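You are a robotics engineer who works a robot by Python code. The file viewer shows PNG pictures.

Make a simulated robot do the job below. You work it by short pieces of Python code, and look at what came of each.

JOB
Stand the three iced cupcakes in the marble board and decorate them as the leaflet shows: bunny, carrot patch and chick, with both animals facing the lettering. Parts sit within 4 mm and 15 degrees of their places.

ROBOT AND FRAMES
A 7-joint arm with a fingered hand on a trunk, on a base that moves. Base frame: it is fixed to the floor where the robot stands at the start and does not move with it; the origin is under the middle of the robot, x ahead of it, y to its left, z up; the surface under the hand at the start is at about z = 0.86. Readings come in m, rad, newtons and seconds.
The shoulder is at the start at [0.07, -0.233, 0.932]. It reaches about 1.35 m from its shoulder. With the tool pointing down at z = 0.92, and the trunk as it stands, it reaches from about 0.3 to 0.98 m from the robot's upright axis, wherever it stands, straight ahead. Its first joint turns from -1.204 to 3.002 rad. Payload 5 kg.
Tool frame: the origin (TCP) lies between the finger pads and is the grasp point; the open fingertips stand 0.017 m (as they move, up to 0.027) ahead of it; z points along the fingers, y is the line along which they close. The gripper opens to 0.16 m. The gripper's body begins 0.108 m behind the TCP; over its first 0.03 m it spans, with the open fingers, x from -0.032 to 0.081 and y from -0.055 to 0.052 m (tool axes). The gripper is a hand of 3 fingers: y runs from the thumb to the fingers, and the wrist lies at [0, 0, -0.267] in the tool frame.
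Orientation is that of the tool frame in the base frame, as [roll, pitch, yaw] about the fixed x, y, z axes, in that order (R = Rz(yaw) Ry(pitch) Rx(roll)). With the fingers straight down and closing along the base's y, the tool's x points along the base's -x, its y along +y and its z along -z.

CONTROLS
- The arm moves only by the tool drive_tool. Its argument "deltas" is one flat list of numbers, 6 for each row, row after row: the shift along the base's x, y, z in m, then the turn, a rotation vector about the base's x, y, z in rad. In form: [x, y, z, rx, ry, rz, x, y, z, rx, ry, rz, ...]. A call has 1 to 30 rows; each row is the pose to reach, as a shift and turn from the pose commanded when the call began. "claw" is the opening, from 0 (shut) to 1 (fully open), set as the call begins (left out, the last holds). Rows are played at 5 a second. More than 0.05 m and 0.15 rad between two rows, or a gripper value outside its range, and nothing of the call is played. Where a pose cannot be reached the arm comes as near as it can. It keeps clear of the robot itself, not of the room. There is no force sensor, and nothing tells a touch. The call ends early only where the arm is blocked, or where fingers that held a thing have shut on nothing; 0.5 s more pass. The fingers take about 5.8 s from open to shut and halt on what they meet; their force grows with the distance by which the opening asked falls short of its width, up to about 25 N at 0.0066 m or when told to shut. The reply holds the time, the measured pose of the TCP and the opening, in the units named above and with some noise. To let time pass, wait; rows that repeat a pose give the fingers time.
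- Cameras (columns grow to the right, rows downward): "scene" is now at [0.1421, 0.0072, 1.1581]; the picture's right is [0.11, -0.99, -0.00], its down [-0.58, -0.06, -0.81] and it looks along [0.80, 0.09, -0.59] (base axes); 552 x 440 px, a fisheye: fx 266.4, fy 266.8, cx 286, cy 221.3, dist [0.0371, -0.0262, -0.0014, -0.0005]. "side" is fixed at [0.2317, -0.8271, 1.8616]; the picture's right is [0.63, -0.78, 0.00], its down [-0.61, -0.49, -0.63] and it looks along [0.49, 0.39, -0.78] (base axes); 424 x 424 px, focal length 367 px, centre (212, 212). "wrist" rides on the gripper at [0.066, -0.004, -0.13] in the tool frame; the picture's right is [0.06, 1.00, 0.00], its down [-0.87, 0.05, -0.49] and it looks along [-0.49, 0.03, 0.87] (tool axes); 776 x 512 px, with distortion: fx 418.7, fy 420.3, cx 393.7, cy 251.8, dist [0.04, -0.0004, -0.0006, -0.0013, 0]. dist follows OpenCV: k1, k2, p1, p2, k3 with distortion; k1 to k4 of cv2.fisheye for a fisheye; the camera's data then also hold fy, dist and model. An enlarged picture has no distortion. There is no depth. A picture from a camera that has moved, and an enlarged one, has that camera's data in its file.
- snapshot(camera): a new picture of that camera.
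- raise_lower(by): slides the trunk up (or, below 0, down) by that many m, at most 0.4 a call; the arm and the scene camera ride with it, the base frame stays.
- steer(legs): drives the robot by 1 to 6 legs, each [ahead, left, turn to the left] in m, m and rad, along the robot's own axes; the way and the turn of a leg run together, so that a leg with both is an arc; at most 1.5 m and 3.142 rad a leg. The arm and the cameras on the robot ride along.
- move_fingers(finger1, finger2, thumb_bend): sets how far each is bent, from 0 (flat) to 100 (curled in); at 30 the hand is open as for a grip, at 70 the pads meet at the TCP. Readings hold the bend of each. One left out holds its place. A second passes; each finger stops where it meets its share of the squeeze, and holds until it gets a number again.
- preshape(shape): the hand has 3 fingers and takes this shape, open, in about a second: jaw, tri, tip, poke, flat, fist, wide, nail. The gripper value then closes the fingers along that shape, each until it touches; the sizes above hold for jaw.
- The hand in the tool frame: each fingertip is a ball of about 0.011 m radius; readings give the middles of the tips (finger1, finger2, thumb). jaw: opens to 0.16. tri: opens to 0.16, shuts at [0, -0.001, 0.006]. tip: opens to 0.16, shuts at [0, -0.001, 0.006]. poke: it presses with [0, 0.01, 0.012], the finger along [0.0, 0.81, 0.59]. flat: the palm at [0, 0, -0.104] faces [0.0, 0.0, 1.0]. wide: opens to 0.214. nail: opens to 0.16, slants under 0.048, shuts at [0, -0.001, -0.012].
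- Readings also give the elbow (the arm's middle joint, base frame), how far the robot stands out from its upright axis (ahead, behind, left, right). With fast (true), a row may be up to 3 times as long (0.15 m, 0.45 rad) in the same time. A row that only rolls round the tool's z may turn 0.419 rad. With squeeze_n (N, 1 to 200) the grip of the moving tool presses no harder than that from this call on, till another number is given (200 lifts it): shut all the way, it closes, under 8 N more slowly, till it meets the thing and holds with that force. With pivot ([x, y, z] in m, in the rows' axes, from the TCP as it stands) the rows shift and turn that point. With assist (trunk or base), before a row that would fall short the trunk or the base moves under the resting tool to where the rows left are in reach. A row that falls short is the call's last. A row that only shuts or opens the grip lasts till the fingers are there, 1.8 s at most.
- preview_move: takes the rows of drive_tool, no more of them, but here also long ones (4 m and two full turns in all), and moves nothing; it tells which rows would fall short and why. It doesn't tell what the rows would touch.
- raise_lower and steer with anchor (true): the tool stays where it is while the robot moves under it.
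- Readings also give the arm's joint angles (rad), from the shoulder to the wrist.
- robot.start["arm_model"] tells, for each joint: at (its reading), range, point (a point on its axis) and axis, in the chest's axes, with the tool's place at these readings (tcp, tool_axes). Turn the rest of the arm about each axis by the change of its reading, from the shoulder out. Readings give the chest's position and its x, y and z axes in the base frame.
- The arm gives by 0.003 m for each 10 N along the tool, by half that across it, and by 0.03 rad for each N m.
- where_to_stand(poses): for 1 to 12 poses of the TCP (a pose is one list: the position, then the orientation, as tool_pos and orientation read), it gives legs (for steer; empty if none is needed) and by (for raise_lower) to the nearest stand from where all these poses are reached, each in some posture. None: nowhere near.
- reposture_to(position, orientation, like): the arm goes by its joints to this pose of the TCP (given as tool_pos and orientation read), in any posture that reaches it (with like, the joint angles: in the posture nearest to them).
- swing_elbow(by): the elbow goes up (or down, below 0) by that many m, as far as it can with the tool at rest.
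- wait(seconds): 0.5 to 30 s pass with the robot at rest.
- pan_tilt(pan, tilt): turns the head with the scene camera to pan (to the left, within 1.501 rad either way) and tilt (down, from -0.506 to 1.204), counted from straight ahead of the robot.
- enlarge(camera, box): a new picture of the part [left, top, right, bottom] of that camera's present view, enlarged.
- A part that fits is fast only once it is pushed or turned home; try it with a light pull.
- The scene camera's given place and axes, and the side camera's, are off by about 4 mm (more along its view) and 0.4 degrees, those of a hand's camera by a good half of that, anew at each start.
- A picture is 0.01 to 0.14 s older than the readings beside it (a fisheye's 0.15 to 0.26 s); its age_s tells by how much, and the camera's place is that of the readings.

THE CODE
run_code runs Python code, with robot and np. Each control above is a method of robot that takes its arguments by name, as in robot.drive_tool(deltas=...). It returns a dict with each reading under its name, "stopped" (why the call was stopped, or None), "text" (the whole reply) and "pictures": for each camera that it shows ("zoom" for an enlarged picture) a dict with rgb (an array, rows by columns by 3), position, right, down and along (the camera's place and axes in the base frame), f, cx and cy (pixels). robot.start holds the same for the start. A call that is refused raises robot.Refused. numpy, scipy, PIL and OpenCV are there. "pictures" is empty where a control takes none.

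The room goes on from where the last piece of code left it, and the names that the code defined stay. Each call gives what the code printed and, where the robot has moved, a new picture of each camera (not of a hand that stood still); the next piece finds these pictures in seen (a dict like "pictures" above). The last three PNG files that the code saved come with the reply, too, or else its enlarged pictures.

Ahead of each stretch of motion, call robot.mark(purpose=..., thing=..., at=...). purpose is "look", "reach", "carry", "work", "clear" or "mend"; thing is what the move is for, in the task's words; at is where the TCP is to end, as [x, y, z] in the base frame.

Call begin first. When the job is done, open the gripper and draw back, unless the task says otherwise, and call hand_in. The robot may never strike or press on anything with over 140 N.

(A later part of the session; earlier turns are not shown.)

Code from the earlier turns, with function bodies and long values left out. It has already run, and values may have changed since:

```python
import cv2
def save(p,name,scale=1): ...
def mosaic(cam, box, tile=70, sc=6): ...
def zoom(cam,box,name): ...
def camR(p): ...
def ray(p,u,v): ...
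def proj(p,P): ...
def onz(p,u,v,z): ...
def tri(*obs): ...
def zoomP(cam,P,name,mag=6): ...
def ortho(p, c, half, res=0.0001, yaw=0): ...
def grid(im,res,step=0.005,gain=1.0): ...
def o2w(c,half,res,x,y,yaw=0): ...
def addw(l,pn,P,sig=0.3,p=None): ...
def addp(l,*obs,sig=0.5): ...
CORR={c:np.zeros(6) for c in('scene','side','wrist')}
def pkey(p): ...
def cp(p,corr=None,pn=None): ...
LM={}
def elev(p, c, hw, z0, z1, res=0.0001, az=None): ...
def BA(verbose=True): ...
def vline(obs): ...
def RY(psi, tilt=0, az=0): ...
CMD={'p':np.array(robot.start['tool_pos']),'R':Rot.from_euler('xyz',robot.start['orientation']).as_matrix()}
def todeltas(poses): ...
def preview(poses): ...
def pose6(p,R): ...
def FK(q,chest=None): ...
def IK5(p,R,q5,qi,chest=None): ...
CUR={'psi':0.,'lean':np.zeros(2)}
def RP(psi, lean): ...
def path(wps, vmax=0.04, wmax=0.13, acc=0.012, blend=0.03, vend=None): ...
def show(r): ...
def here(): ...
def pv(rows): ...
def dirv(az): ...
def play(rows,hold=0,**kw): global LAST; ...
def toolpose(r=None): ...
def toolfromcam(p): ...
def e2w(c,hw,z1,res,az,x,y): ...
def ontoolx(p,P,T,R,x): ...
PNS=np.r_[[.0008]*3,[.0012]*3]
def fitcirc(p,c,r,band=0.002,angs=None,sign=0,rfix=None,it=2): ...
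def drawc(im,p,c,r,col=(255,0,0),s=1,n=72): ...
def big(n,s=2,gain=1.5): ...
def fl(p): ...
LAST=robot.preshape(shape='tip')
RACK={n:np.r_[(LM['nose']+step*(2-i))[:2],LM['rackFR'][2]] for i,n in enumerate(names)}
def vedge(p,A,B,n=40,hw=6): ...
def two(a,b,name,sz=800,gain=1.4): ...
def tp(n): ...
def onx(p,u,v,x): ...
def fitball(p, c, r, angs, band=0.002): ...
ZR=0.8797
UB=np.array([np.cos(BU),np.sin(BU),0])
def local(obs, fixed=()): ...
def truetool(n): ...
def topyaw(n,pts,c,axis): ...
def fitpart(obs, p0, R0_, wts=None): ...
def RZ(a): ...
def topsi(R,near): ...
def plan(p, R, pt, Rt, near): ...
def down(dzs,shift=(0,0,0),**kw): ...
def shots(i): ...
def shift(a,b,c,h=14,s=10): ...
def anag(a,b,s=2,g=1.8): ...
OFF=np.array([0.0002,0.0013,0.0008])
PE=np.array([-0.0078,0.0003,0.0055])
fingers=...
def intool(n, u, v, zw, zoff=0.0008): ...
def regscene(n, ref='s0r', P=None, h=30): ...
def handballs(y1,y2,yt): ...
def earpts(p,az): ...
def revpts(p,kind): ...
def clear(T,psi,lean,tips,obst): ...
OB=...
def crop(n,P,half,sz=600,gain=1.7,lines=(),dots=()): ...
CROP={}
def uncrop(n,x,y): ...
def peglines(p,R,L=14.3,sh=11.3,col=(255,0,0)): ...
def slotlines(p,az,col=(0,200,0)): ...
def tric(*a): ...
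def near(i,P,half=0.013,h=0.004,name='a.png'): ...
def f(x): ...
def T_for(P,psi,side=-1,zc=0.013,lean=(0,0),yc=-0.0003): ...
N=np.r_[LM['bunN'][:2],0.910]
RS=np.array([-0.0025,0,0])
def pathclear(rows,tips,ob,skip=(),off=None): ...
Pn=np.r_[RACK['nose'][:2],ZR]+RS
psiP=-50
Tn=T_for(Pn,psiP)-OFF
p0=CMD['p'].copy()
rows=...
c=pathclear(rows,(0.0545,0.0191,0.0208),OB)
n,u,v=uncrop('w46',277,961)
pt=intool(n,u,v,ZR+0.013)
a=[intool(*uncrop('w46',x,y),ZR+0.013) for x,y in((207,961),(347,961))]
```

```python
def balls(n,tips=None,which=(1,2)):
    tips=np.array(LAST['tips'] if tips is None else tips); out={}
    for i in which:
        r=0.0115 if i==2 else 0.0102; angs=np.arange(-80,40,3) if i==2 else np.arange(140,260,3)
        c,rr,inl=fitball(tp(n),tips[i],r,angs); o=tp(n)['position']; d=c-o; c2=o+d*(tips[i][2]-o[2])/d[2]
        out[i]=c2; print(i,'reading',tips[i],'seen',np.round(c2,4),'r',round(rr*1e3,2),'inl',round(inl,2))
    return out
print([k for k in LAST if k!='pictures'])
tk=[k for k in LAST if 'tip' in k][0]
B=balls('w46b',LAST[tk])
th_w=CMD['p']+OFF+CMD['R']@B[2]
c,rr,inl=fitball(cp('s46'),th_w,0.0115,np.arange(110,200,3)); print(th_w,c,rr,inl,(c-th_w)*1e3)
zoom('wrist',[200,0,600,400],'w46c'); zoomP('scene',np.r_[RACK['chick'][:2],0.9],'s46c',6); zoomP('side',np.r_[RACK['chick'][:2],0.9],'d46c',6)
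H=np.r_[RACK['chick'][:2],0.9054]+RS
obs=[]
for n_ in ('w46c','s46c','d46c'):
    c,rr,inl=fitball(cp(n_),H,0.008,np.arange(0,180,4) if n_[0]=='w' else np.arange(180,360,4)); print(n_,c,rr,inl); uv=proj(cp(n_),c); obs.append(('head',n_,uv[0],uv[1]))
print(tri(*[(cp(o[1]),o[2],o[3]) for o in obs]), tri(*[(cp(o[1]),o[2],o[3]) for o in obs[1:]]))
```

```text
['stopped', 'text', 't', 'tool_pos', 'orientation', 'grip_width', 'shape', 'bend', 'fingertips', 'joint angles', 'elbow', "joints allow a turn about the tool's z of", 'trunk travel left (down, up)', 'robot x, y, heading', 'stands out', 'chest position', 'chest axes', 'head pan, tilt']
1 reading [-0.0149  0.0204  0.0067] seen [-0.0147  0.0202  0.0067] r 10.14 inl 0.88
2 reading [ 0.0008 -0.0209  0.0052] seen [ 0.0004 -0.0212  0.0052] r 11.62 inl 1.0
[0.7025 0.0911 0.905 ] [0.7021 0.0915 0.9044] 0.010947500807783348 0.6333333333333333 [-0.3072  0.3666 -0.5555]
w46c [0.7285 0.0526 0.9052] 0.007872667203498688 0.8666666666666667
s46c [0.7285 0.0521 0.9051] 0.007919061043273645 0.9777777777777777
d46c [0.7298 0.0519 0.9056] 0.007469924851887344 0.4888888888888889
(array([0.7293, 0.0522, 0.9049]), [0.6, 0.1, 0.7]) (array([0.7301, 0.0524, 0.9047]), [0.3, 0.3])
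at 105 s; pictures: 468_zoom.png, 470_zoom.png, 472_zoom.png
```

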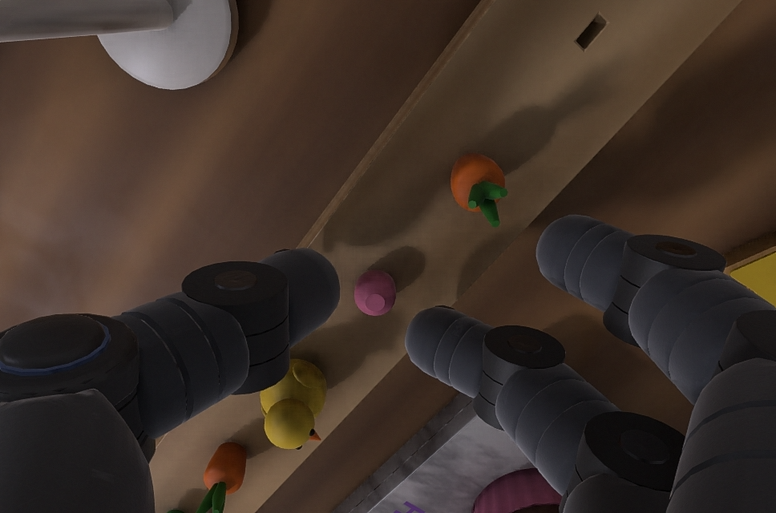

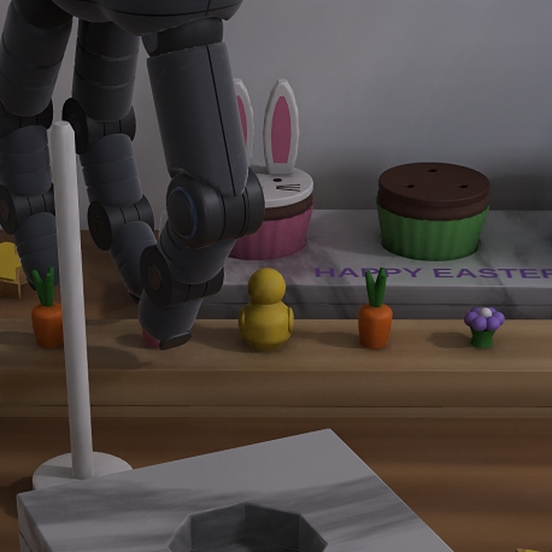

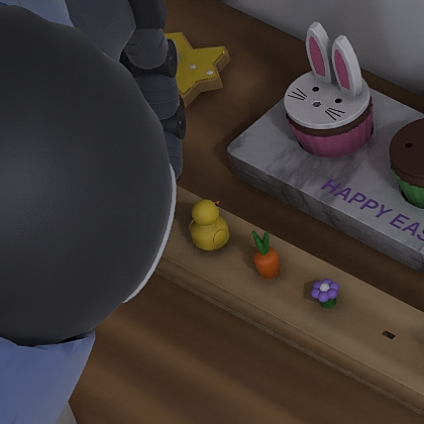

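```python
sh=CMD['R']@np.array([-0.0011,0.00065,0])
down((4,9,11.5,12),shift=sh)
near(47,Pn+[0,0,0.003]); zoom('wrist',[330,180,460,290],'w47b'); B=balls('w47b',LAST['fingertips'])
```

```text
t 106.4 stopped None pos [0.7182, 0.1036, 0.8996] err mm [-1.7  0.9  2.2] rot deg [-0.1   0.11  0.  ] w 0.0624
  tips [[0.0151, 0.0545, 0.0056], [-0.0149, 0.0194, 0.0057], [0.0003, -0.0224, 0.0054]] bend [48.0, 65.0, 65.0] q [2.372, 0.117, -2.026, 1.621, -1.194, 0.775, 2.339] elbow [0.4708, -0.2643, 1.324] chest [0.0035, -0.0011, 0.9319]
  !! joints allow a turn about the tool's z of [0.698, -5.76]
1 reading [-0.0149  0.0194  0.0057] seen [-0.0139  0.0195  0.0057] r 10.03 inl 0.92
2 reading [ 0.0003 -0.0224  0.0054] seen [ 0.0005 -0.0213  0.0054] r 11.63 inl 0.98
at 106 s; pictures: scene, wrist, side, a.png
```

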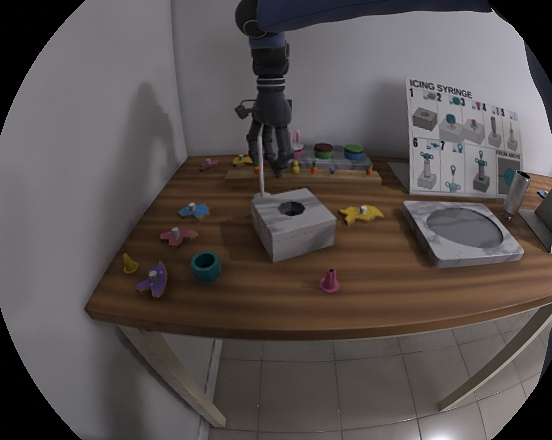

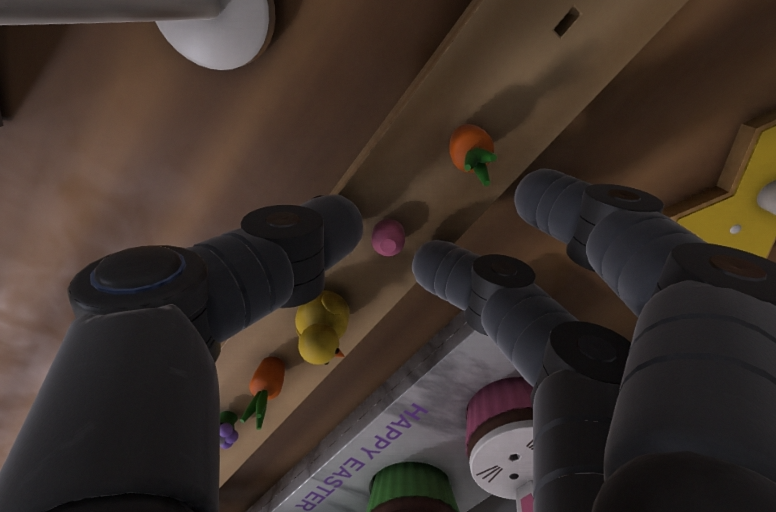

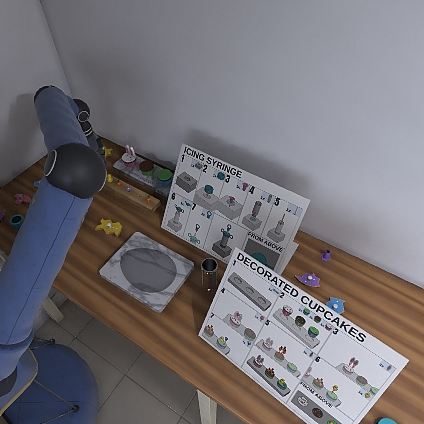

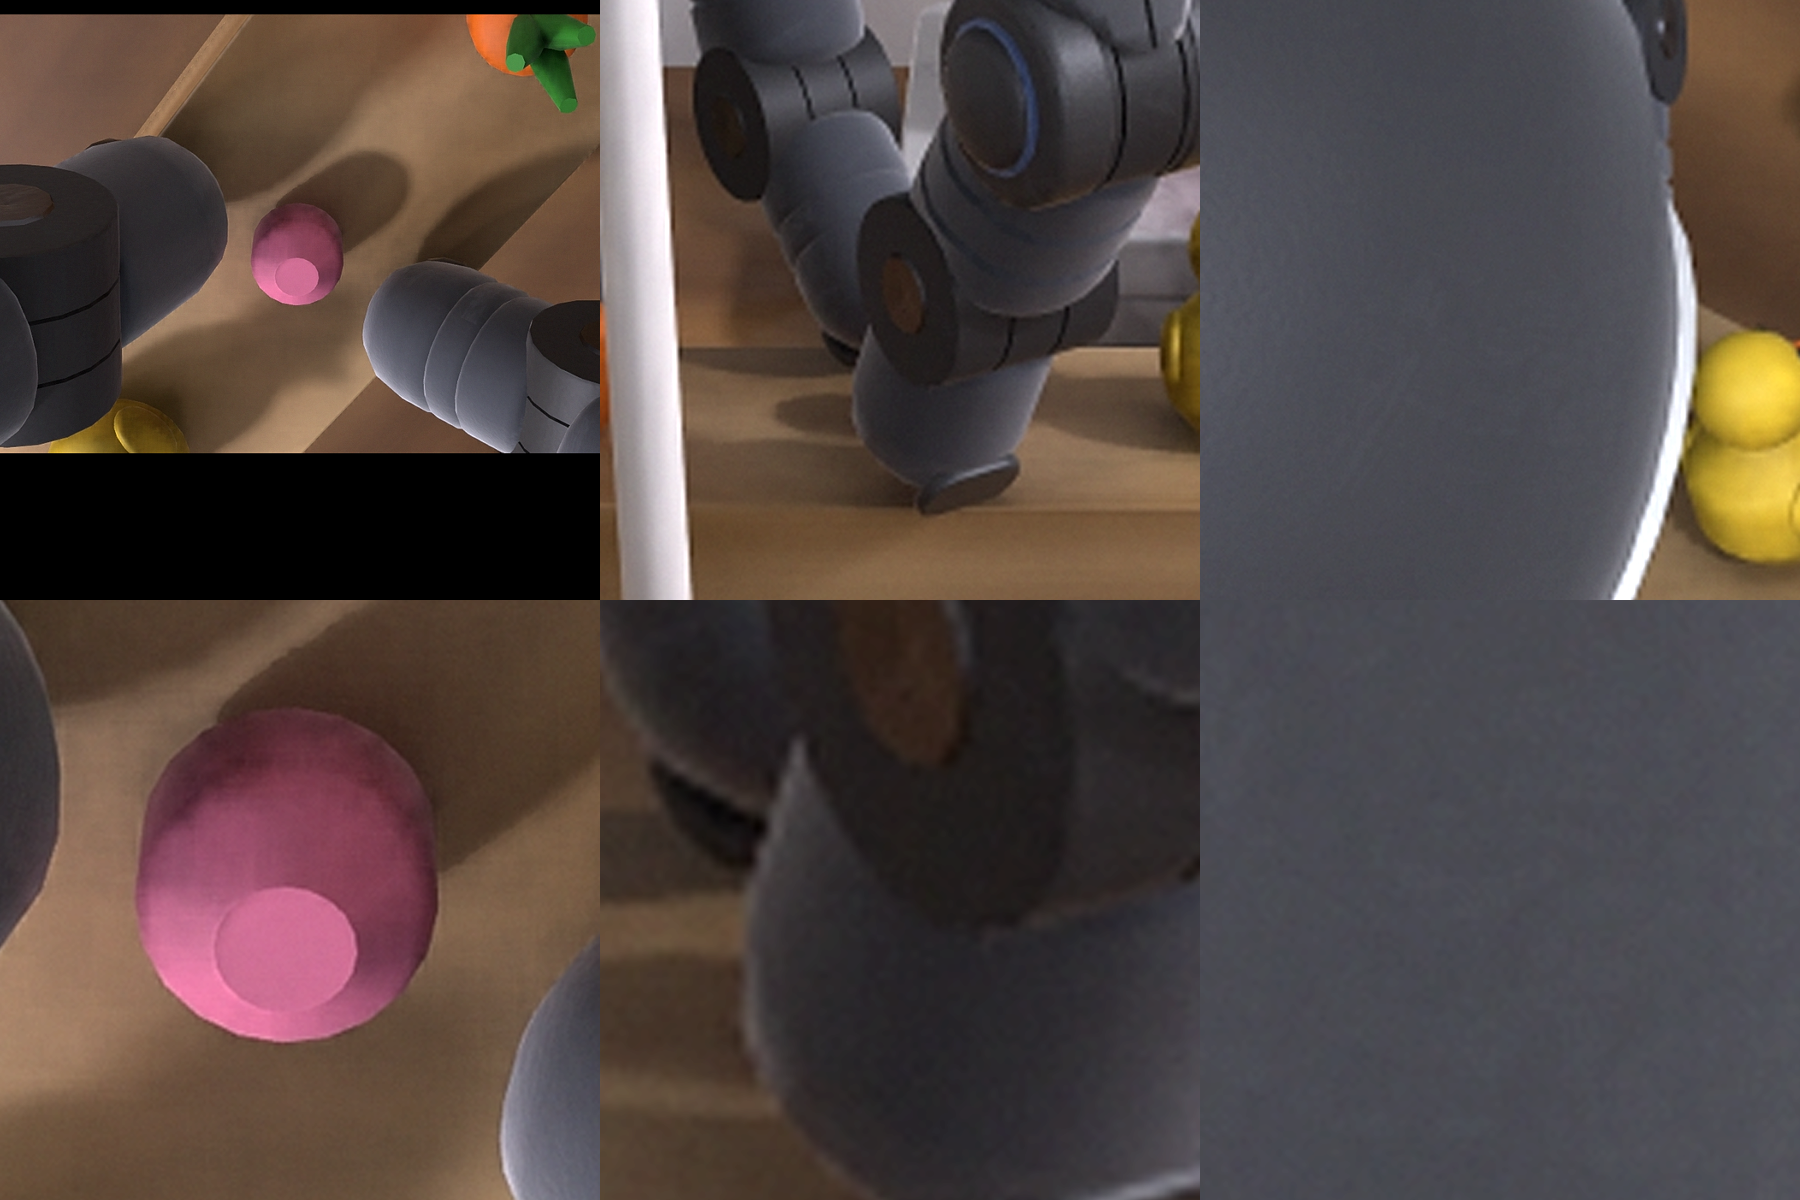

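```python
th_w=CMD['p']+OFF+CMD['R']@B[2]
c,rr,inl=fitball(cp('s47'),th_w,0.0115,np.arange(110,200,3)); print(th_w,c,rr,inl,(c-th_w)*1e3)
print(truetool('w47')[0]-CMD['p'])
for zo in (0.0008,0.0015,0.0022):
    print(zo,intool(*uncrop('w47',286,949),ZR+0.013,zo), np.linalg.norm(intool(*uncrop('w47',137,890),ZR+0.0093,zo)-intool(*uncrop('w47',438,890),ZR+0.0093,zo)))
zoomP('scene',th_w-[0,0,0.01],'s47b',12)
save(np.hstack([crop('s46',np.r_[th_w[:2],ZR+0.008],0.02,sz=800),crop('s47b',np.r_[th_w[:2],ZR+0.008],0.02,sz=800)]),'a.png')
```

```text
[0.7035 0.0907 0.8928] [0.7043 0.0887 0.8938] 0.013058355298946825 0.43333333333333335 [ 0.7628 -1.9501  1.0093]
[-0.0018  0.0015  0.0027]
0.0008 [-0.0063 -0.0001  0.0055] 0.012649219021206814
0.0015 [-0.0066 -0.0001  0.0062] 0.012712244620519465
0.0022 [-0.007  -0.0001  0.0069] 0.012775270219832128
at 106 s; pictures: a.png
```

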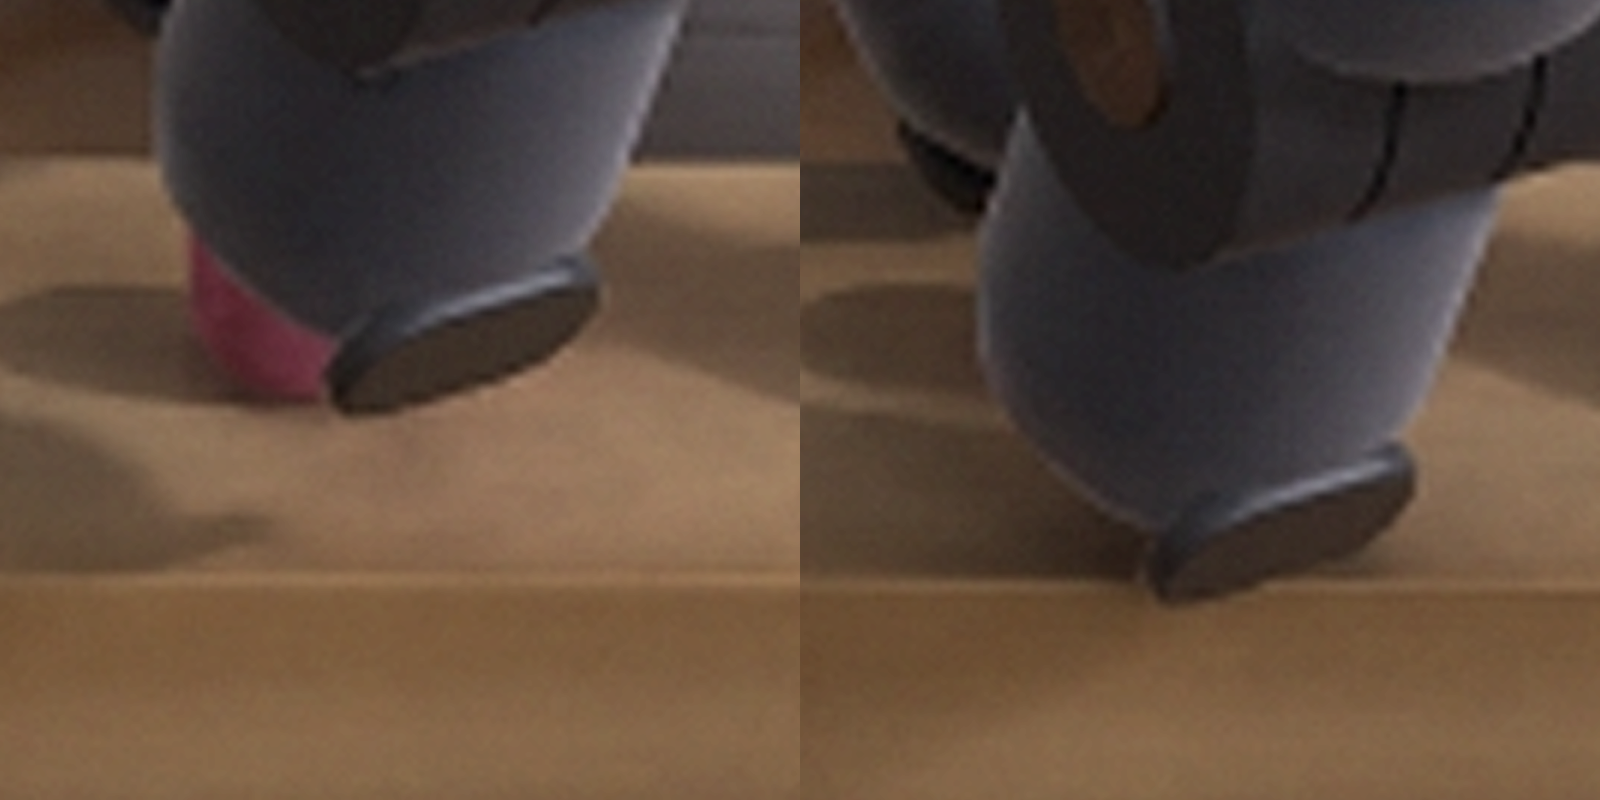

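```python
fingers(finger2=71,thumb_bend=69)
near(48,Pn+[0,0,0.003]); zoom('wrist',[330,180,460,290],'w48b')
```

```text
t 107.5 stopped None pos [0.717, 0.1036, 0.9019] err mm [-2.9  0.9  4.5] rot deg [-0.39  0.47 -0.11] w 0.0586
  tips [[0.0151, 0.0545, 0.0056], [-0.0148, 0.0164, 0.0061], [-0.0002, -0.0179, 0.0063]] bend [48.0, 67.0, 68.0] q [2.374, 0.112, -2.03, 1.616, -1.199, 0.784, 2.334] elbow [0.4714, -0.2621, 1.3228] chest [0.0031, -0.0014, 0.9318]
at 108 s; pictures: scene, wrist, side, a.png
```

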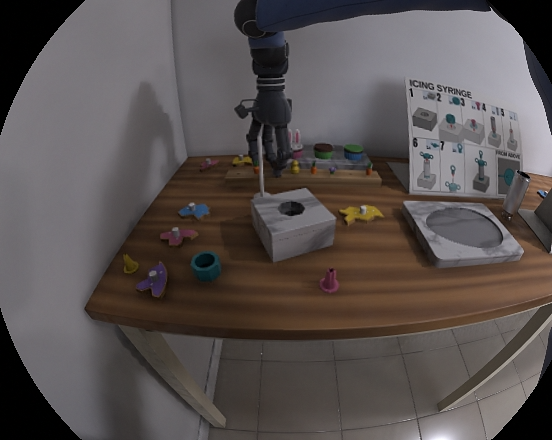

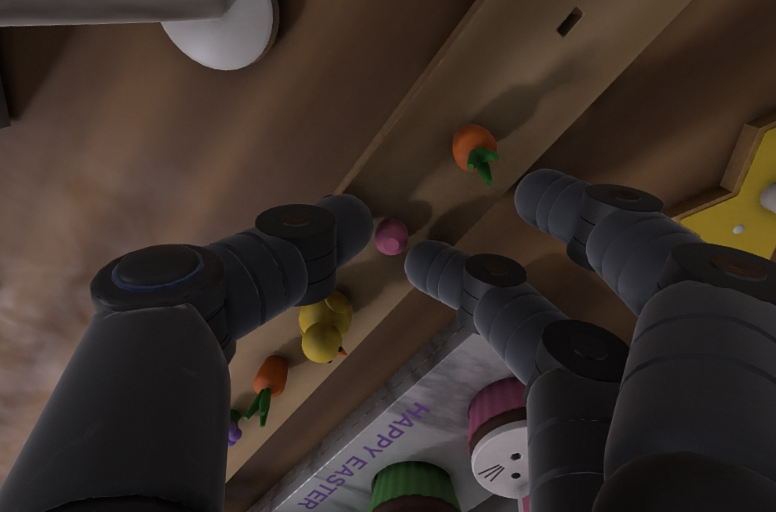

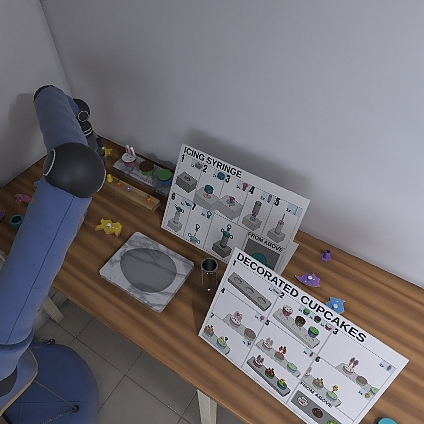

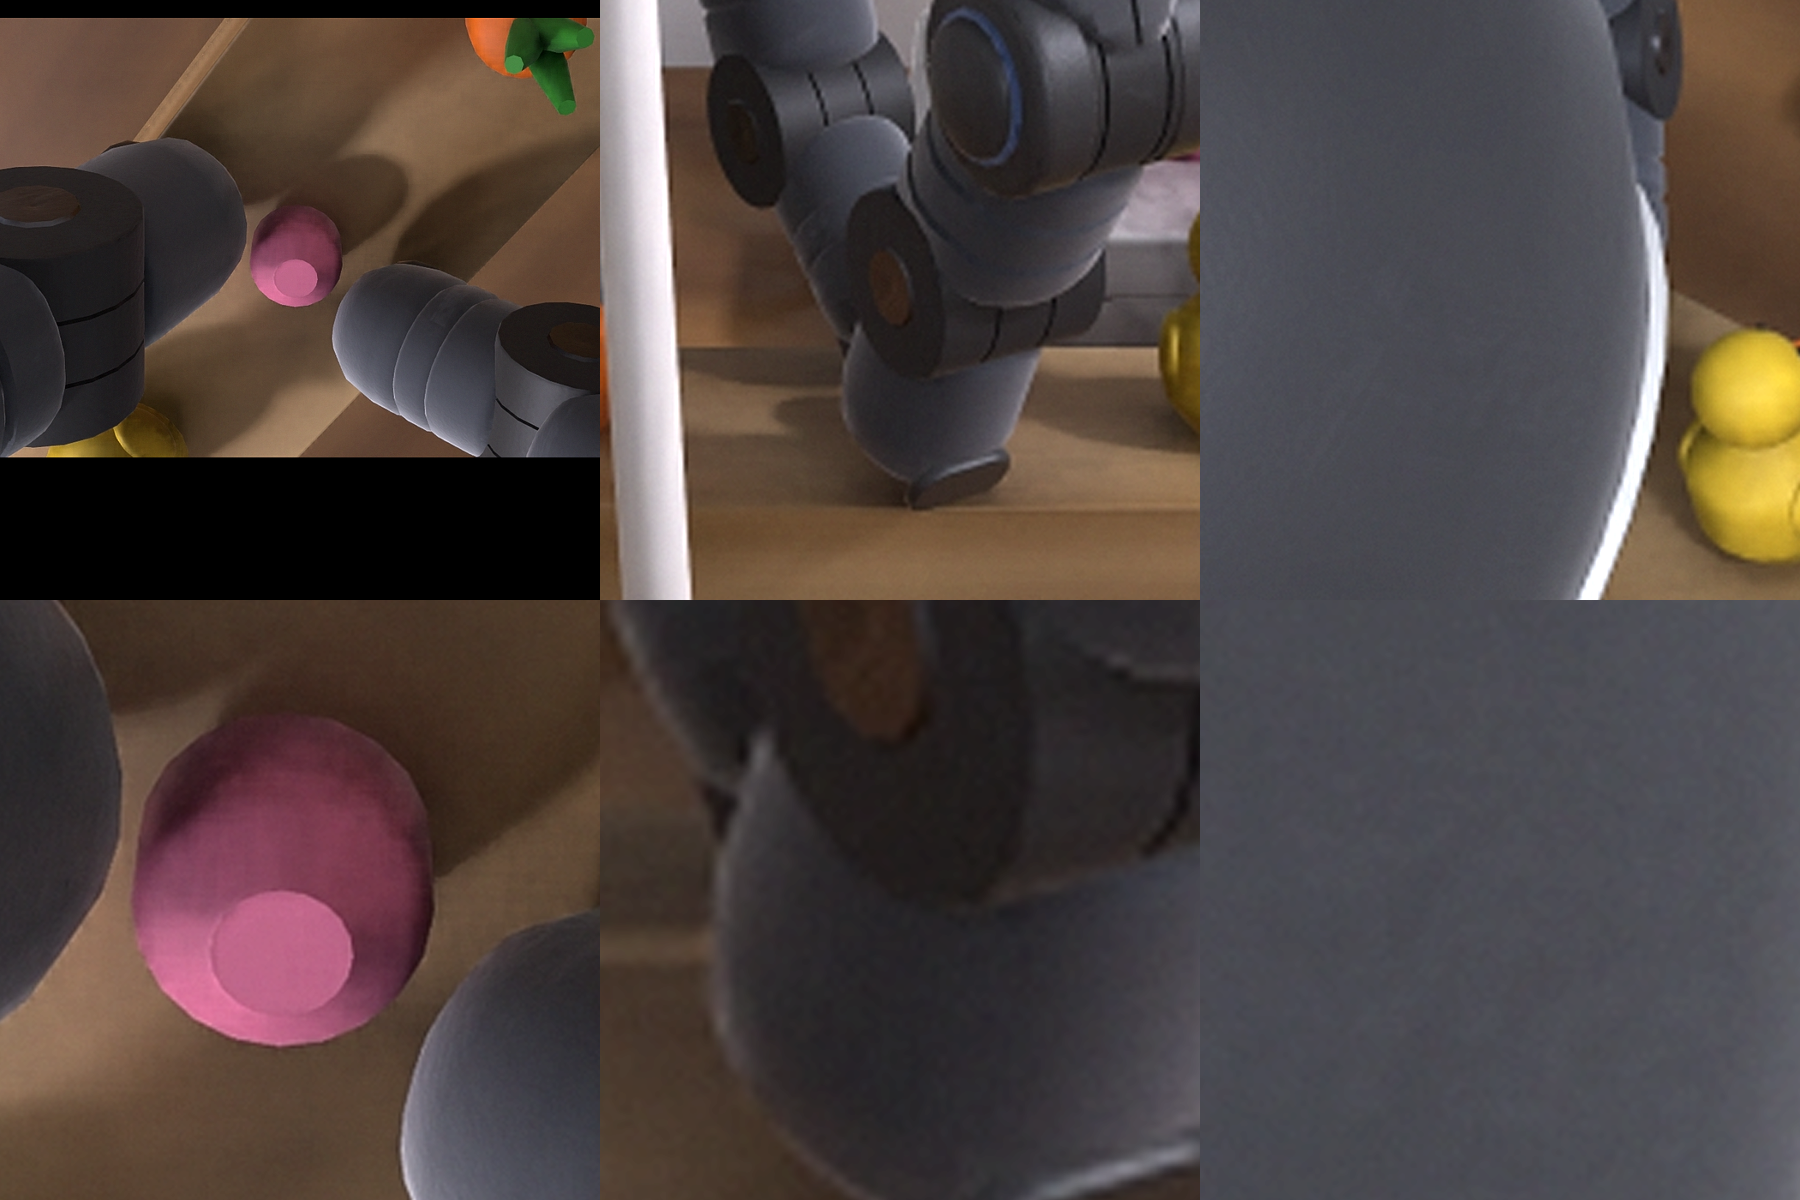

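```python
zoom('wrist',[200,0,600,400],'w48c')
SL=np.r_[LM['slotL'][:2],ZR]; NT=np.array([0.7229,0.0977,ZR+0.013])
def cc(n):
    a=crop(n,SL,0.01,sz=600); c1=CROP[n]; b=crop(n,NT,0.01,sz=600); c2=CROP[n]; return np.hstack([a,b]),(c1,c2)
a,C46=cc('w46c'); b,C48=cc('w48c'); save(np.vstack([a,b]),'a.png')
B=balls('w48b',LAST['fingertips'])
```

```text
1 reading [-0.0148  0.0164  0.0061] seen [-0.0142  0.0166  0.0061] r 10.05 inl 0.85
2 reading [-0.0002 -0.0179  0.0063] seen [ 0.0006 -0.0177  0.0063] r 11.7 inl 0.98
at 108 s; pictures: a.png
```

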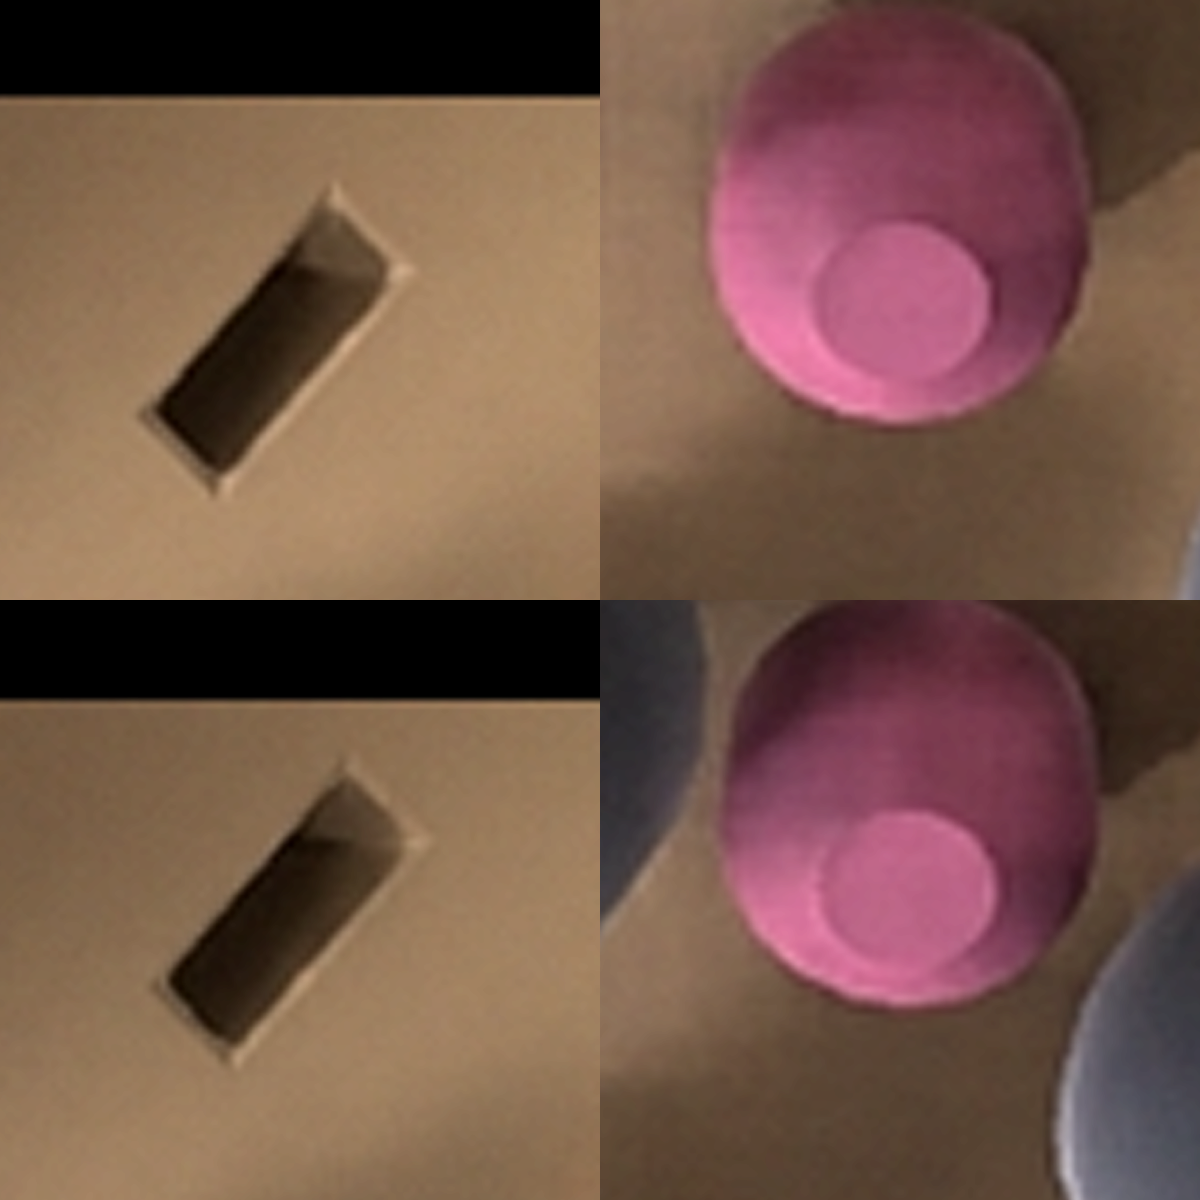

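```python
def unc(C,x,y): c,s,sz=C; return c[0]+(x%sz-sz/2)/s,c[1]+(y%sz-sz/2)/s
for n,C,sl,nt in (('w46c',C46,np.mean([(335,183),(415,268),(218,497),(138,413)],0),(902,300)),('w48c',C48,np.mean([(347,757),(432,838),(235,1068),(150,987)],0),(908,888))):
    p=cp(n); o,d1=ray(p,*unc(C[0],*sl)); o,d2=ray(p,*unc(C[1],*nt)); T=truetool(n)[0]
    for dz in (-3,-2,-1,0,1,2,3):
        oo=o+[0,0,dz*1e-3]; a=oo+d1*(ZR-oo[2])/d1[2]; b=oo+d2*(ZR+0.013-oo[2])/d2[2]
        print(n,'TCP z',round(T[2]+dz*1e-3,4),'dist',round(np.linalg.norm((a-b)[:2])*1e3,2))
print(np.linalg.norm(RACK['earL']-RACK['nose']))
```

```text
w46c TCP z 0.905 dist 89.5
w46c TCP z 0.906 dist 90.11
w46c TCP z 0.907 dist 90.72
w46c TCP z 0.908 dist 91.32
w46c TCP z 0.909 dist 91.93
w46c TCP z 0.91 dist 92.53
w46c TCP z 0.911 dist 93.14
w48c TCP z 0.8976 dist 89.77
w48c TCP z 0.8986 dist 90.41
w48c TCP z 0.8996 dist 91.05
w48c TCP z 0.9006 dist 91.69
w48c TCP z 0.9016 dist 92.33
w48c TCP z 0.9026 dist 92.97
w48c TCP z 0.9036 dist 93.61
0.0921040221236281
at 108 s; pictures: none, as the robot has not moved
```

```python
print(intool('w48c',*unc(C48[1],908,888),ZR+0.013,0.0038))
down((-2.0,-2.8),shift=(-0.0010,0,0),squeeze_n=6)
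near(49,Pn+[0,0,0.003]); zoom('wrist',[330,180,460,290],'w49b');B=balls('w49b',LAST['fingertips'])
```

```text
[-0.0074  0.001   0.0085]
t 108.3 stopped None pos [0.7198, 0.104, 0.9016] err mm [0.9 1.3 1.4] rot deg [-0.15  0.44  0.12] w 0.0578
  tips [[0.0151, 0.0545, 0.0056], [-0.0146, 0.0167, 0.0067], [-0.0006, -0.0176, 0.0059]] bend [48.0, 66.0, 69.0] q [2.381, 0.112, -2.037, 1.623, -1.182, 0.785, 2.344] elbow [0.4693, -0.264, 1.3262] chest [0.0037, -0.001, 0.9321]
  !! joints allow a turn about the tool's z of [0.698, -5.76]
1 reading [-0.0146  0.0167  0.0067] seen [-0.014   0.0166  0.0067] r 10.05 inl 0.85
2 reading [-0.0006 -0.0176  0.0059] seen [ 0.0007 -0.0165  0.0059] r 11.69 inl 0.95
at 108 s; pictures: scene, wrist, side, a.png
```

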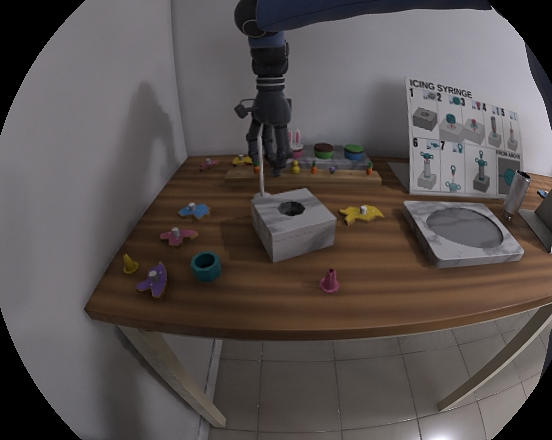

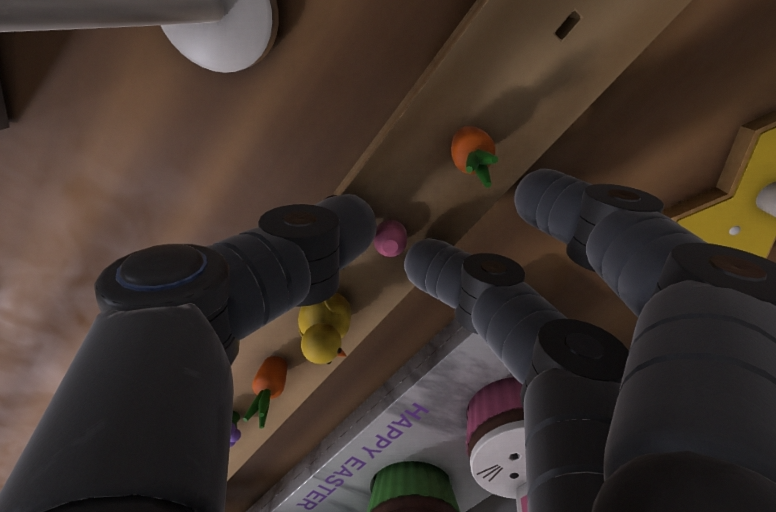

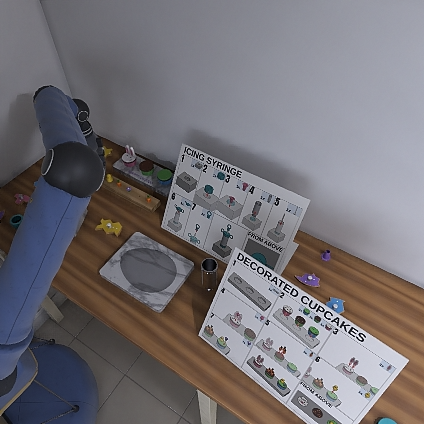

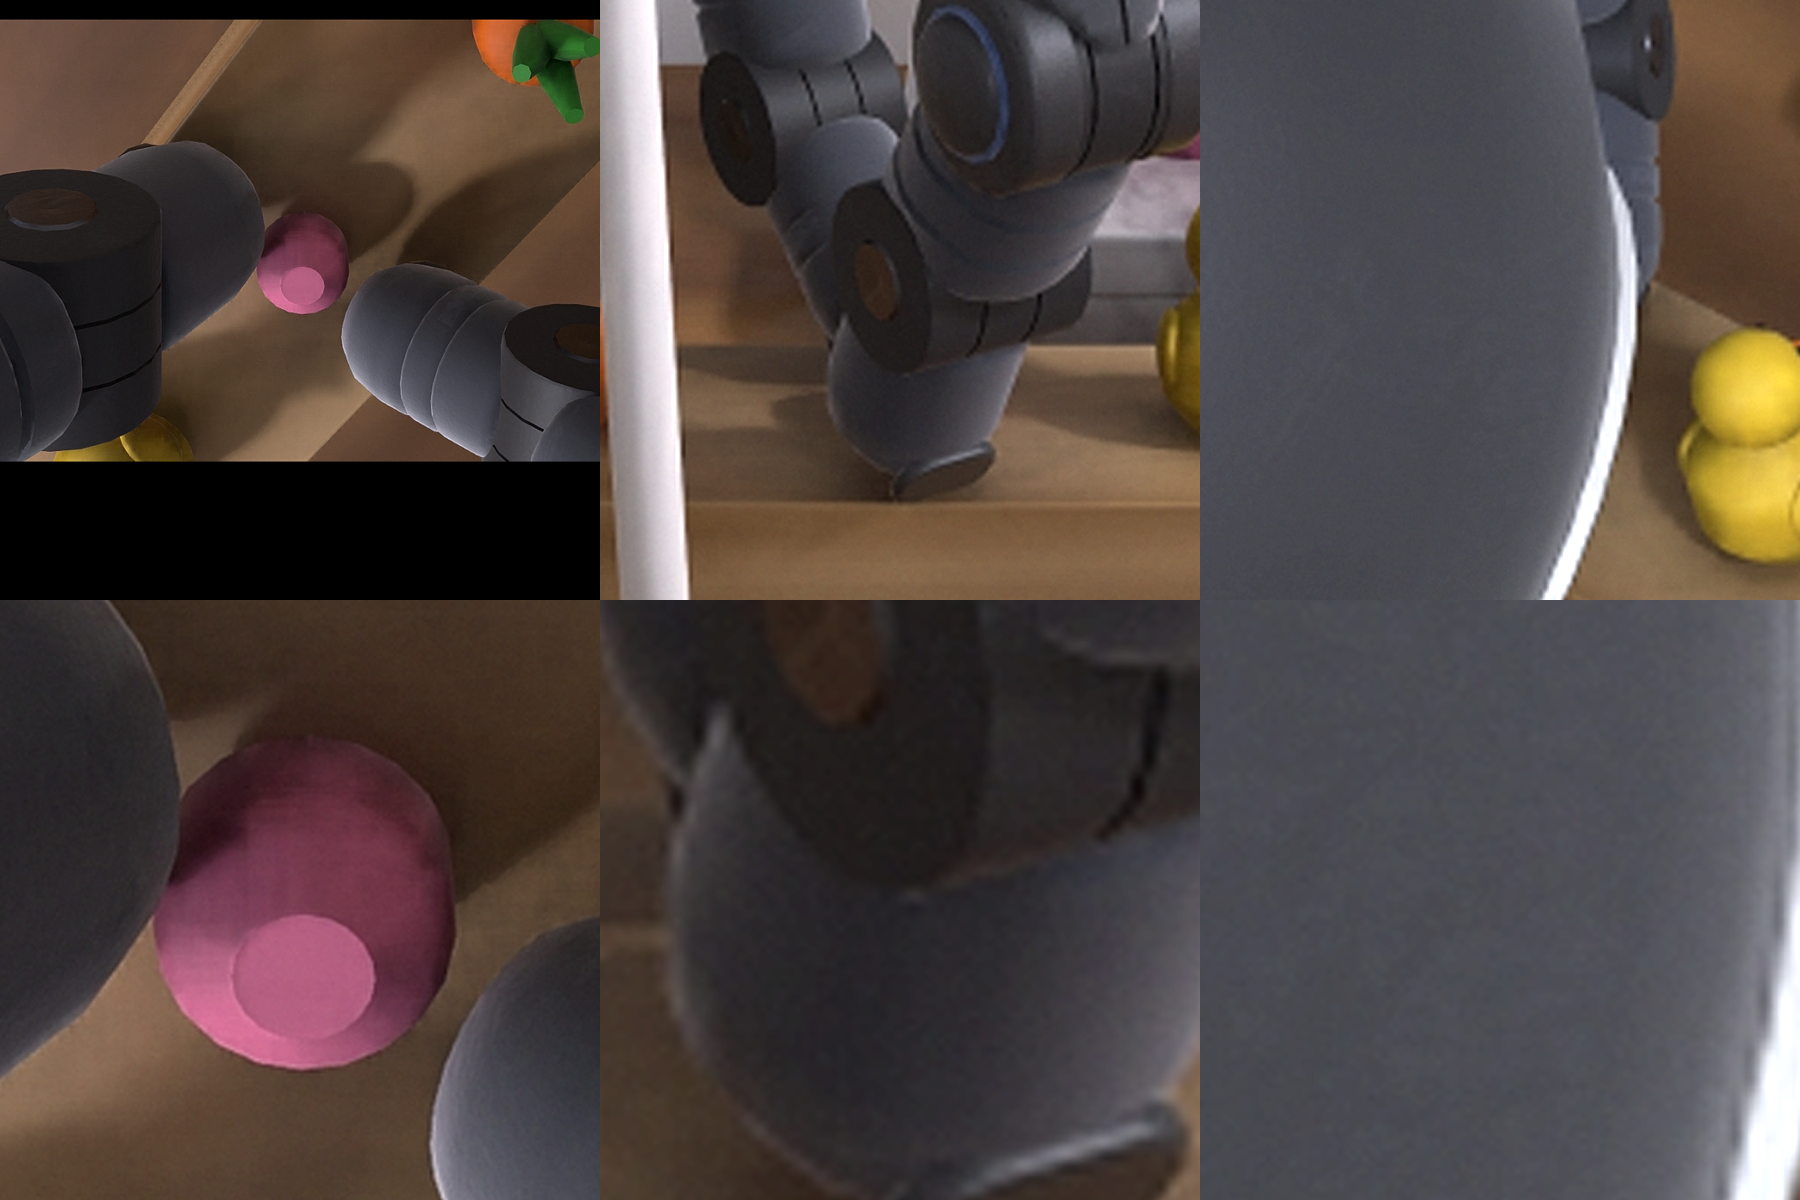

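```python
print(intool(*uncrop('w49',303,976),ZR+0.013,0.0014))
fingers(finger2=72,thumb_bend=70)
near(50,Pn+[0,0,0.003]); zoom('wrist',[330,180,460,290],'w50b');B=balls('w50b',LAST['fingertips'])
```

```text
[-0.0083  0.0007  0.0089]
t 109.2 stopped None pos [0.7198, 0.1036, 0.9015] err mm [0.9 0.9 1.3] rot deg [-0.13  0.16  0.  ] w 0.0527
  tips [[0.0151, 0.0545, 0.0056], [-0.0143, 0.0127, 0.0057], [-0.0002, -0.0119, 0.0054]] bend [48.0, 69.0, 70.0] q [2.381, 0.113, -2.035, 1.625, -1.182, 0.784, 2.346] elbow [0.4708, -0.2647, 1.3288] chest [0.0038, -0.0012, 0.9322]
1 reading [-0.0143  0.0127  0.0057] seen [-0.0144  0.0122  0.0057] r 10.06 inl 0.92
2 reading [-0.0002 -0.0119  0.0054] seen [ 0.0006 -0.0119  0.0054] r 11.69 inl 0.98
at 109 s; pictures: scene, wrist, side, a.png
```

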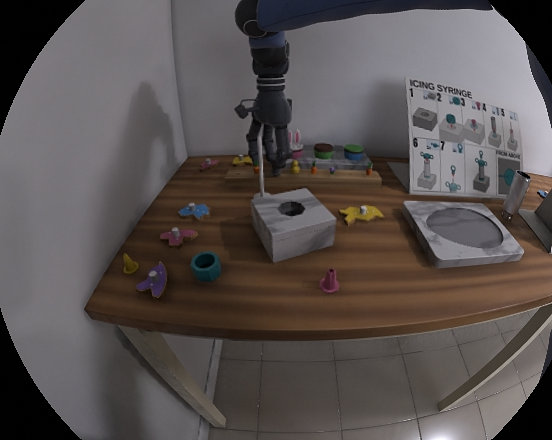

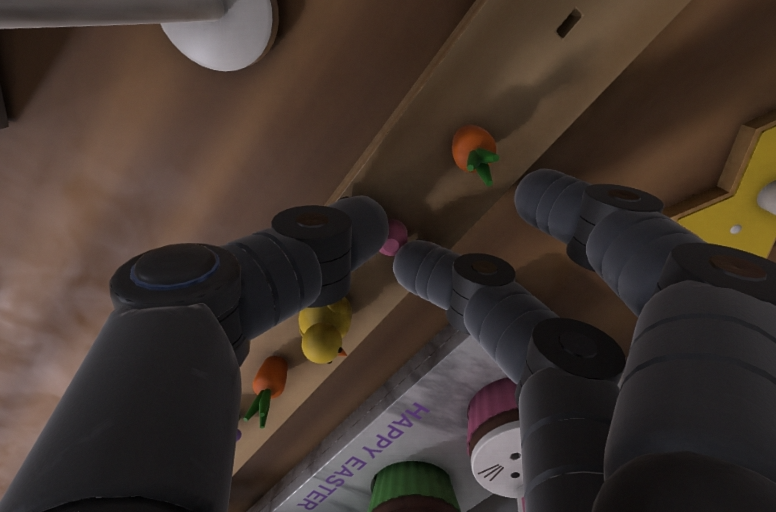

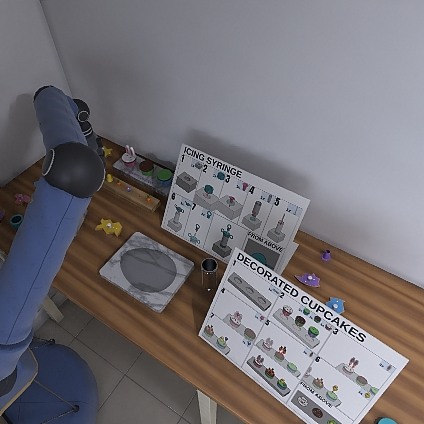

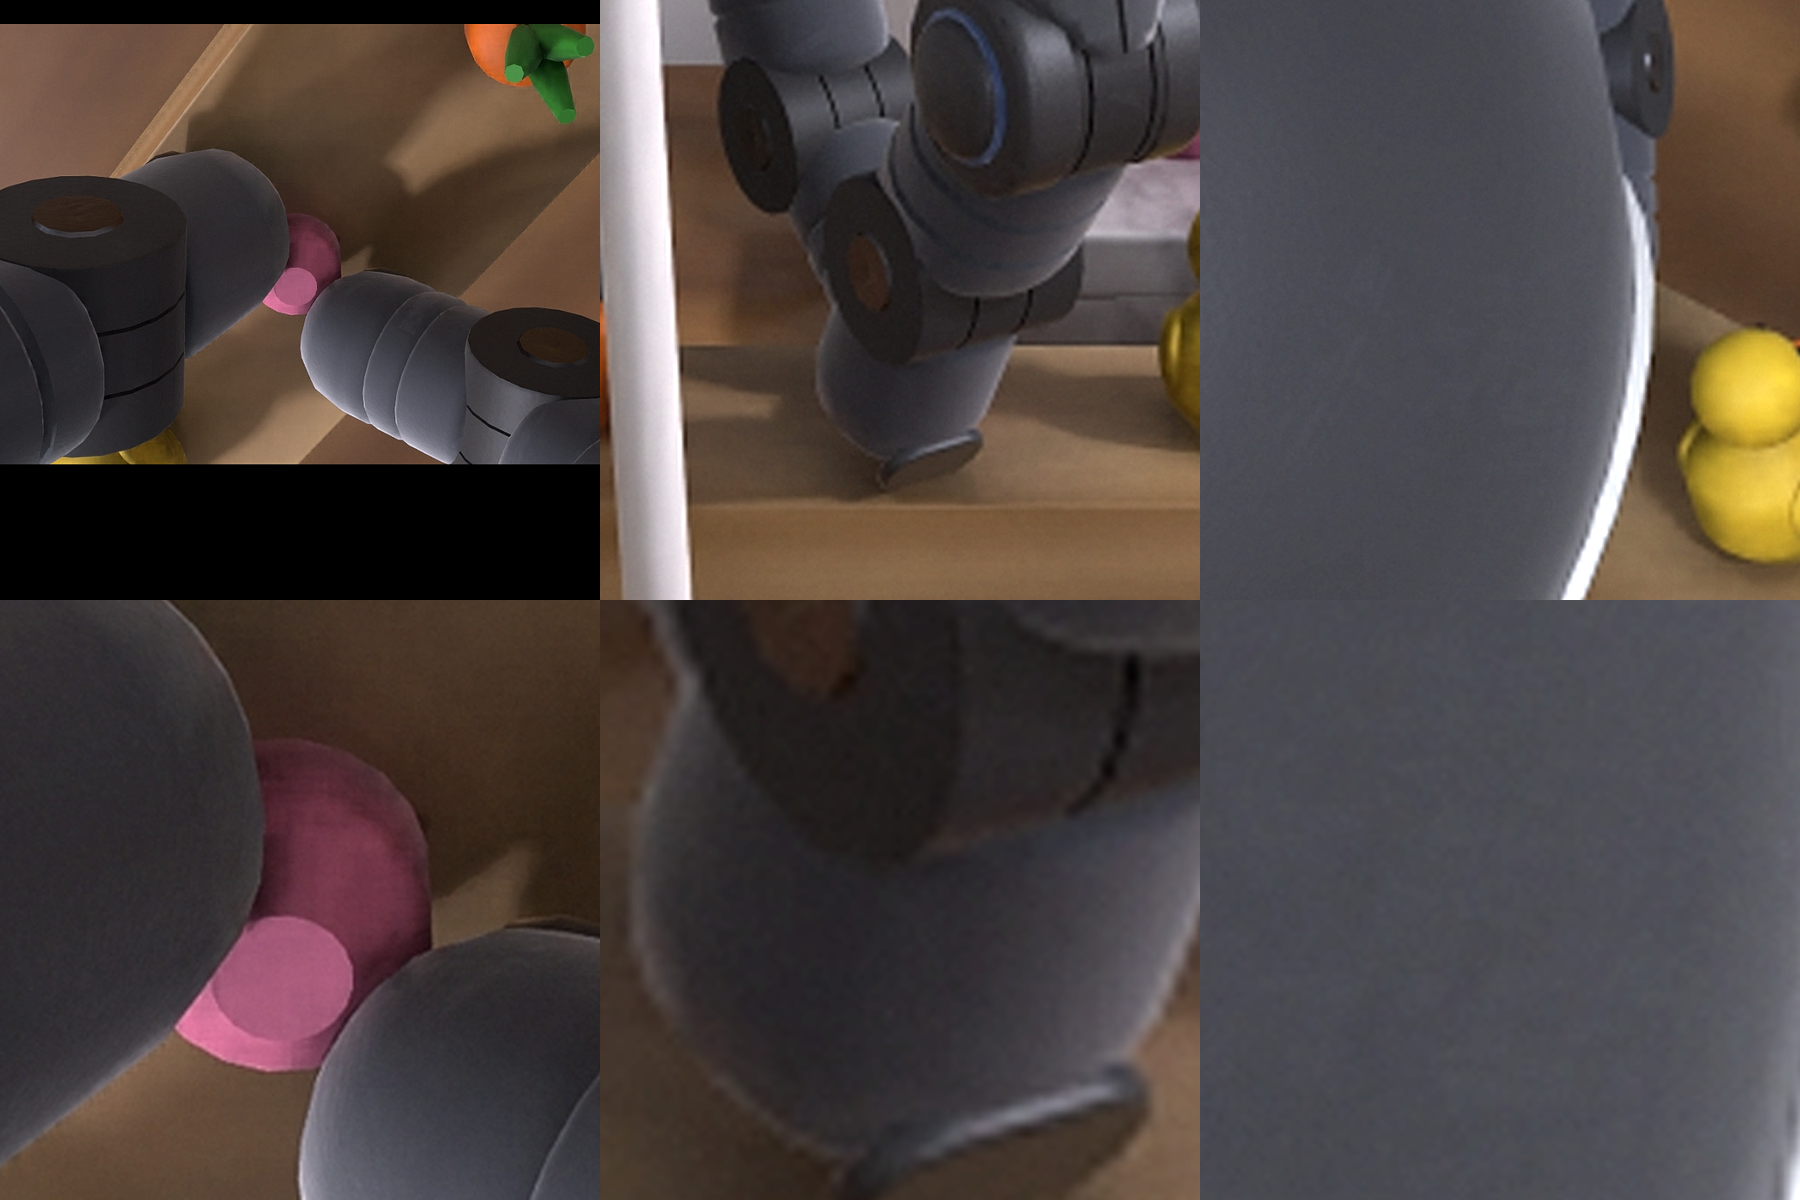

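```python
def tcrop(n,P=np.array([-0.0078,0,0.012]),half=0.012,sz=700,gain=1.9):
    p=tp(n); c=proj(p,P); D=(P-p['position'])@p['along']; h=half*p['f']/D; s=sz/(2*h)
    M=np.array([[s,0,sz/2-s*(c[0]-.5)],[0,s,sz/2-s*(c[1]-.5)]]); CROP[n]=(c,s,sz)
    return np.clip(cv2.warpAffine(p['rgb'],M,(sz,sz),flags=cv2.INTER_CUBIC).astype(float)*gain,0,255).astype(np.uint8)
Tplace=T_for(N,25,zc=0.016)
robot.mark(purpose='carry',thing='bunny nose',at=fl(Tplace))
down((-2,-4.5,-6))
zoom('wrist',[330,180,460,290],'w51b'); zoomP('scene',Pn+[0,0,0.012],'s51',12)
save(np.hstack([tcrop('w50b',sz=600),tcrop('w51b',sz=600),crop('s51',Pn+[0,0,0.008],0.025)]),'a.png')
```

```text
t 110.3 stopped None pos [0.7187, 0.1054, 0.9082] err mm [-0.2  2.7  2. ] rot deg [-0.1   0.11  0.  ] w 0.0537
  tips [[0.0151, 0.0545, 0.0056], [-0.0154, 0.0065, 0.0025], [-0.0001, -0.0131, 0.0054]] bend [48.0, 72.0, 70.0] q [2.388, 0.112, -2.033, 1.614, -1.189, 0.792, 2.337] elbow [0.4645, -0.263, 1.3303] chest [0.0038, -0.0011, 0.9322]
  !! joints allow a turn about the tool's z of [0.698, -5.76]
at 110 s; pictures: scene, wrist, side, a.png
```

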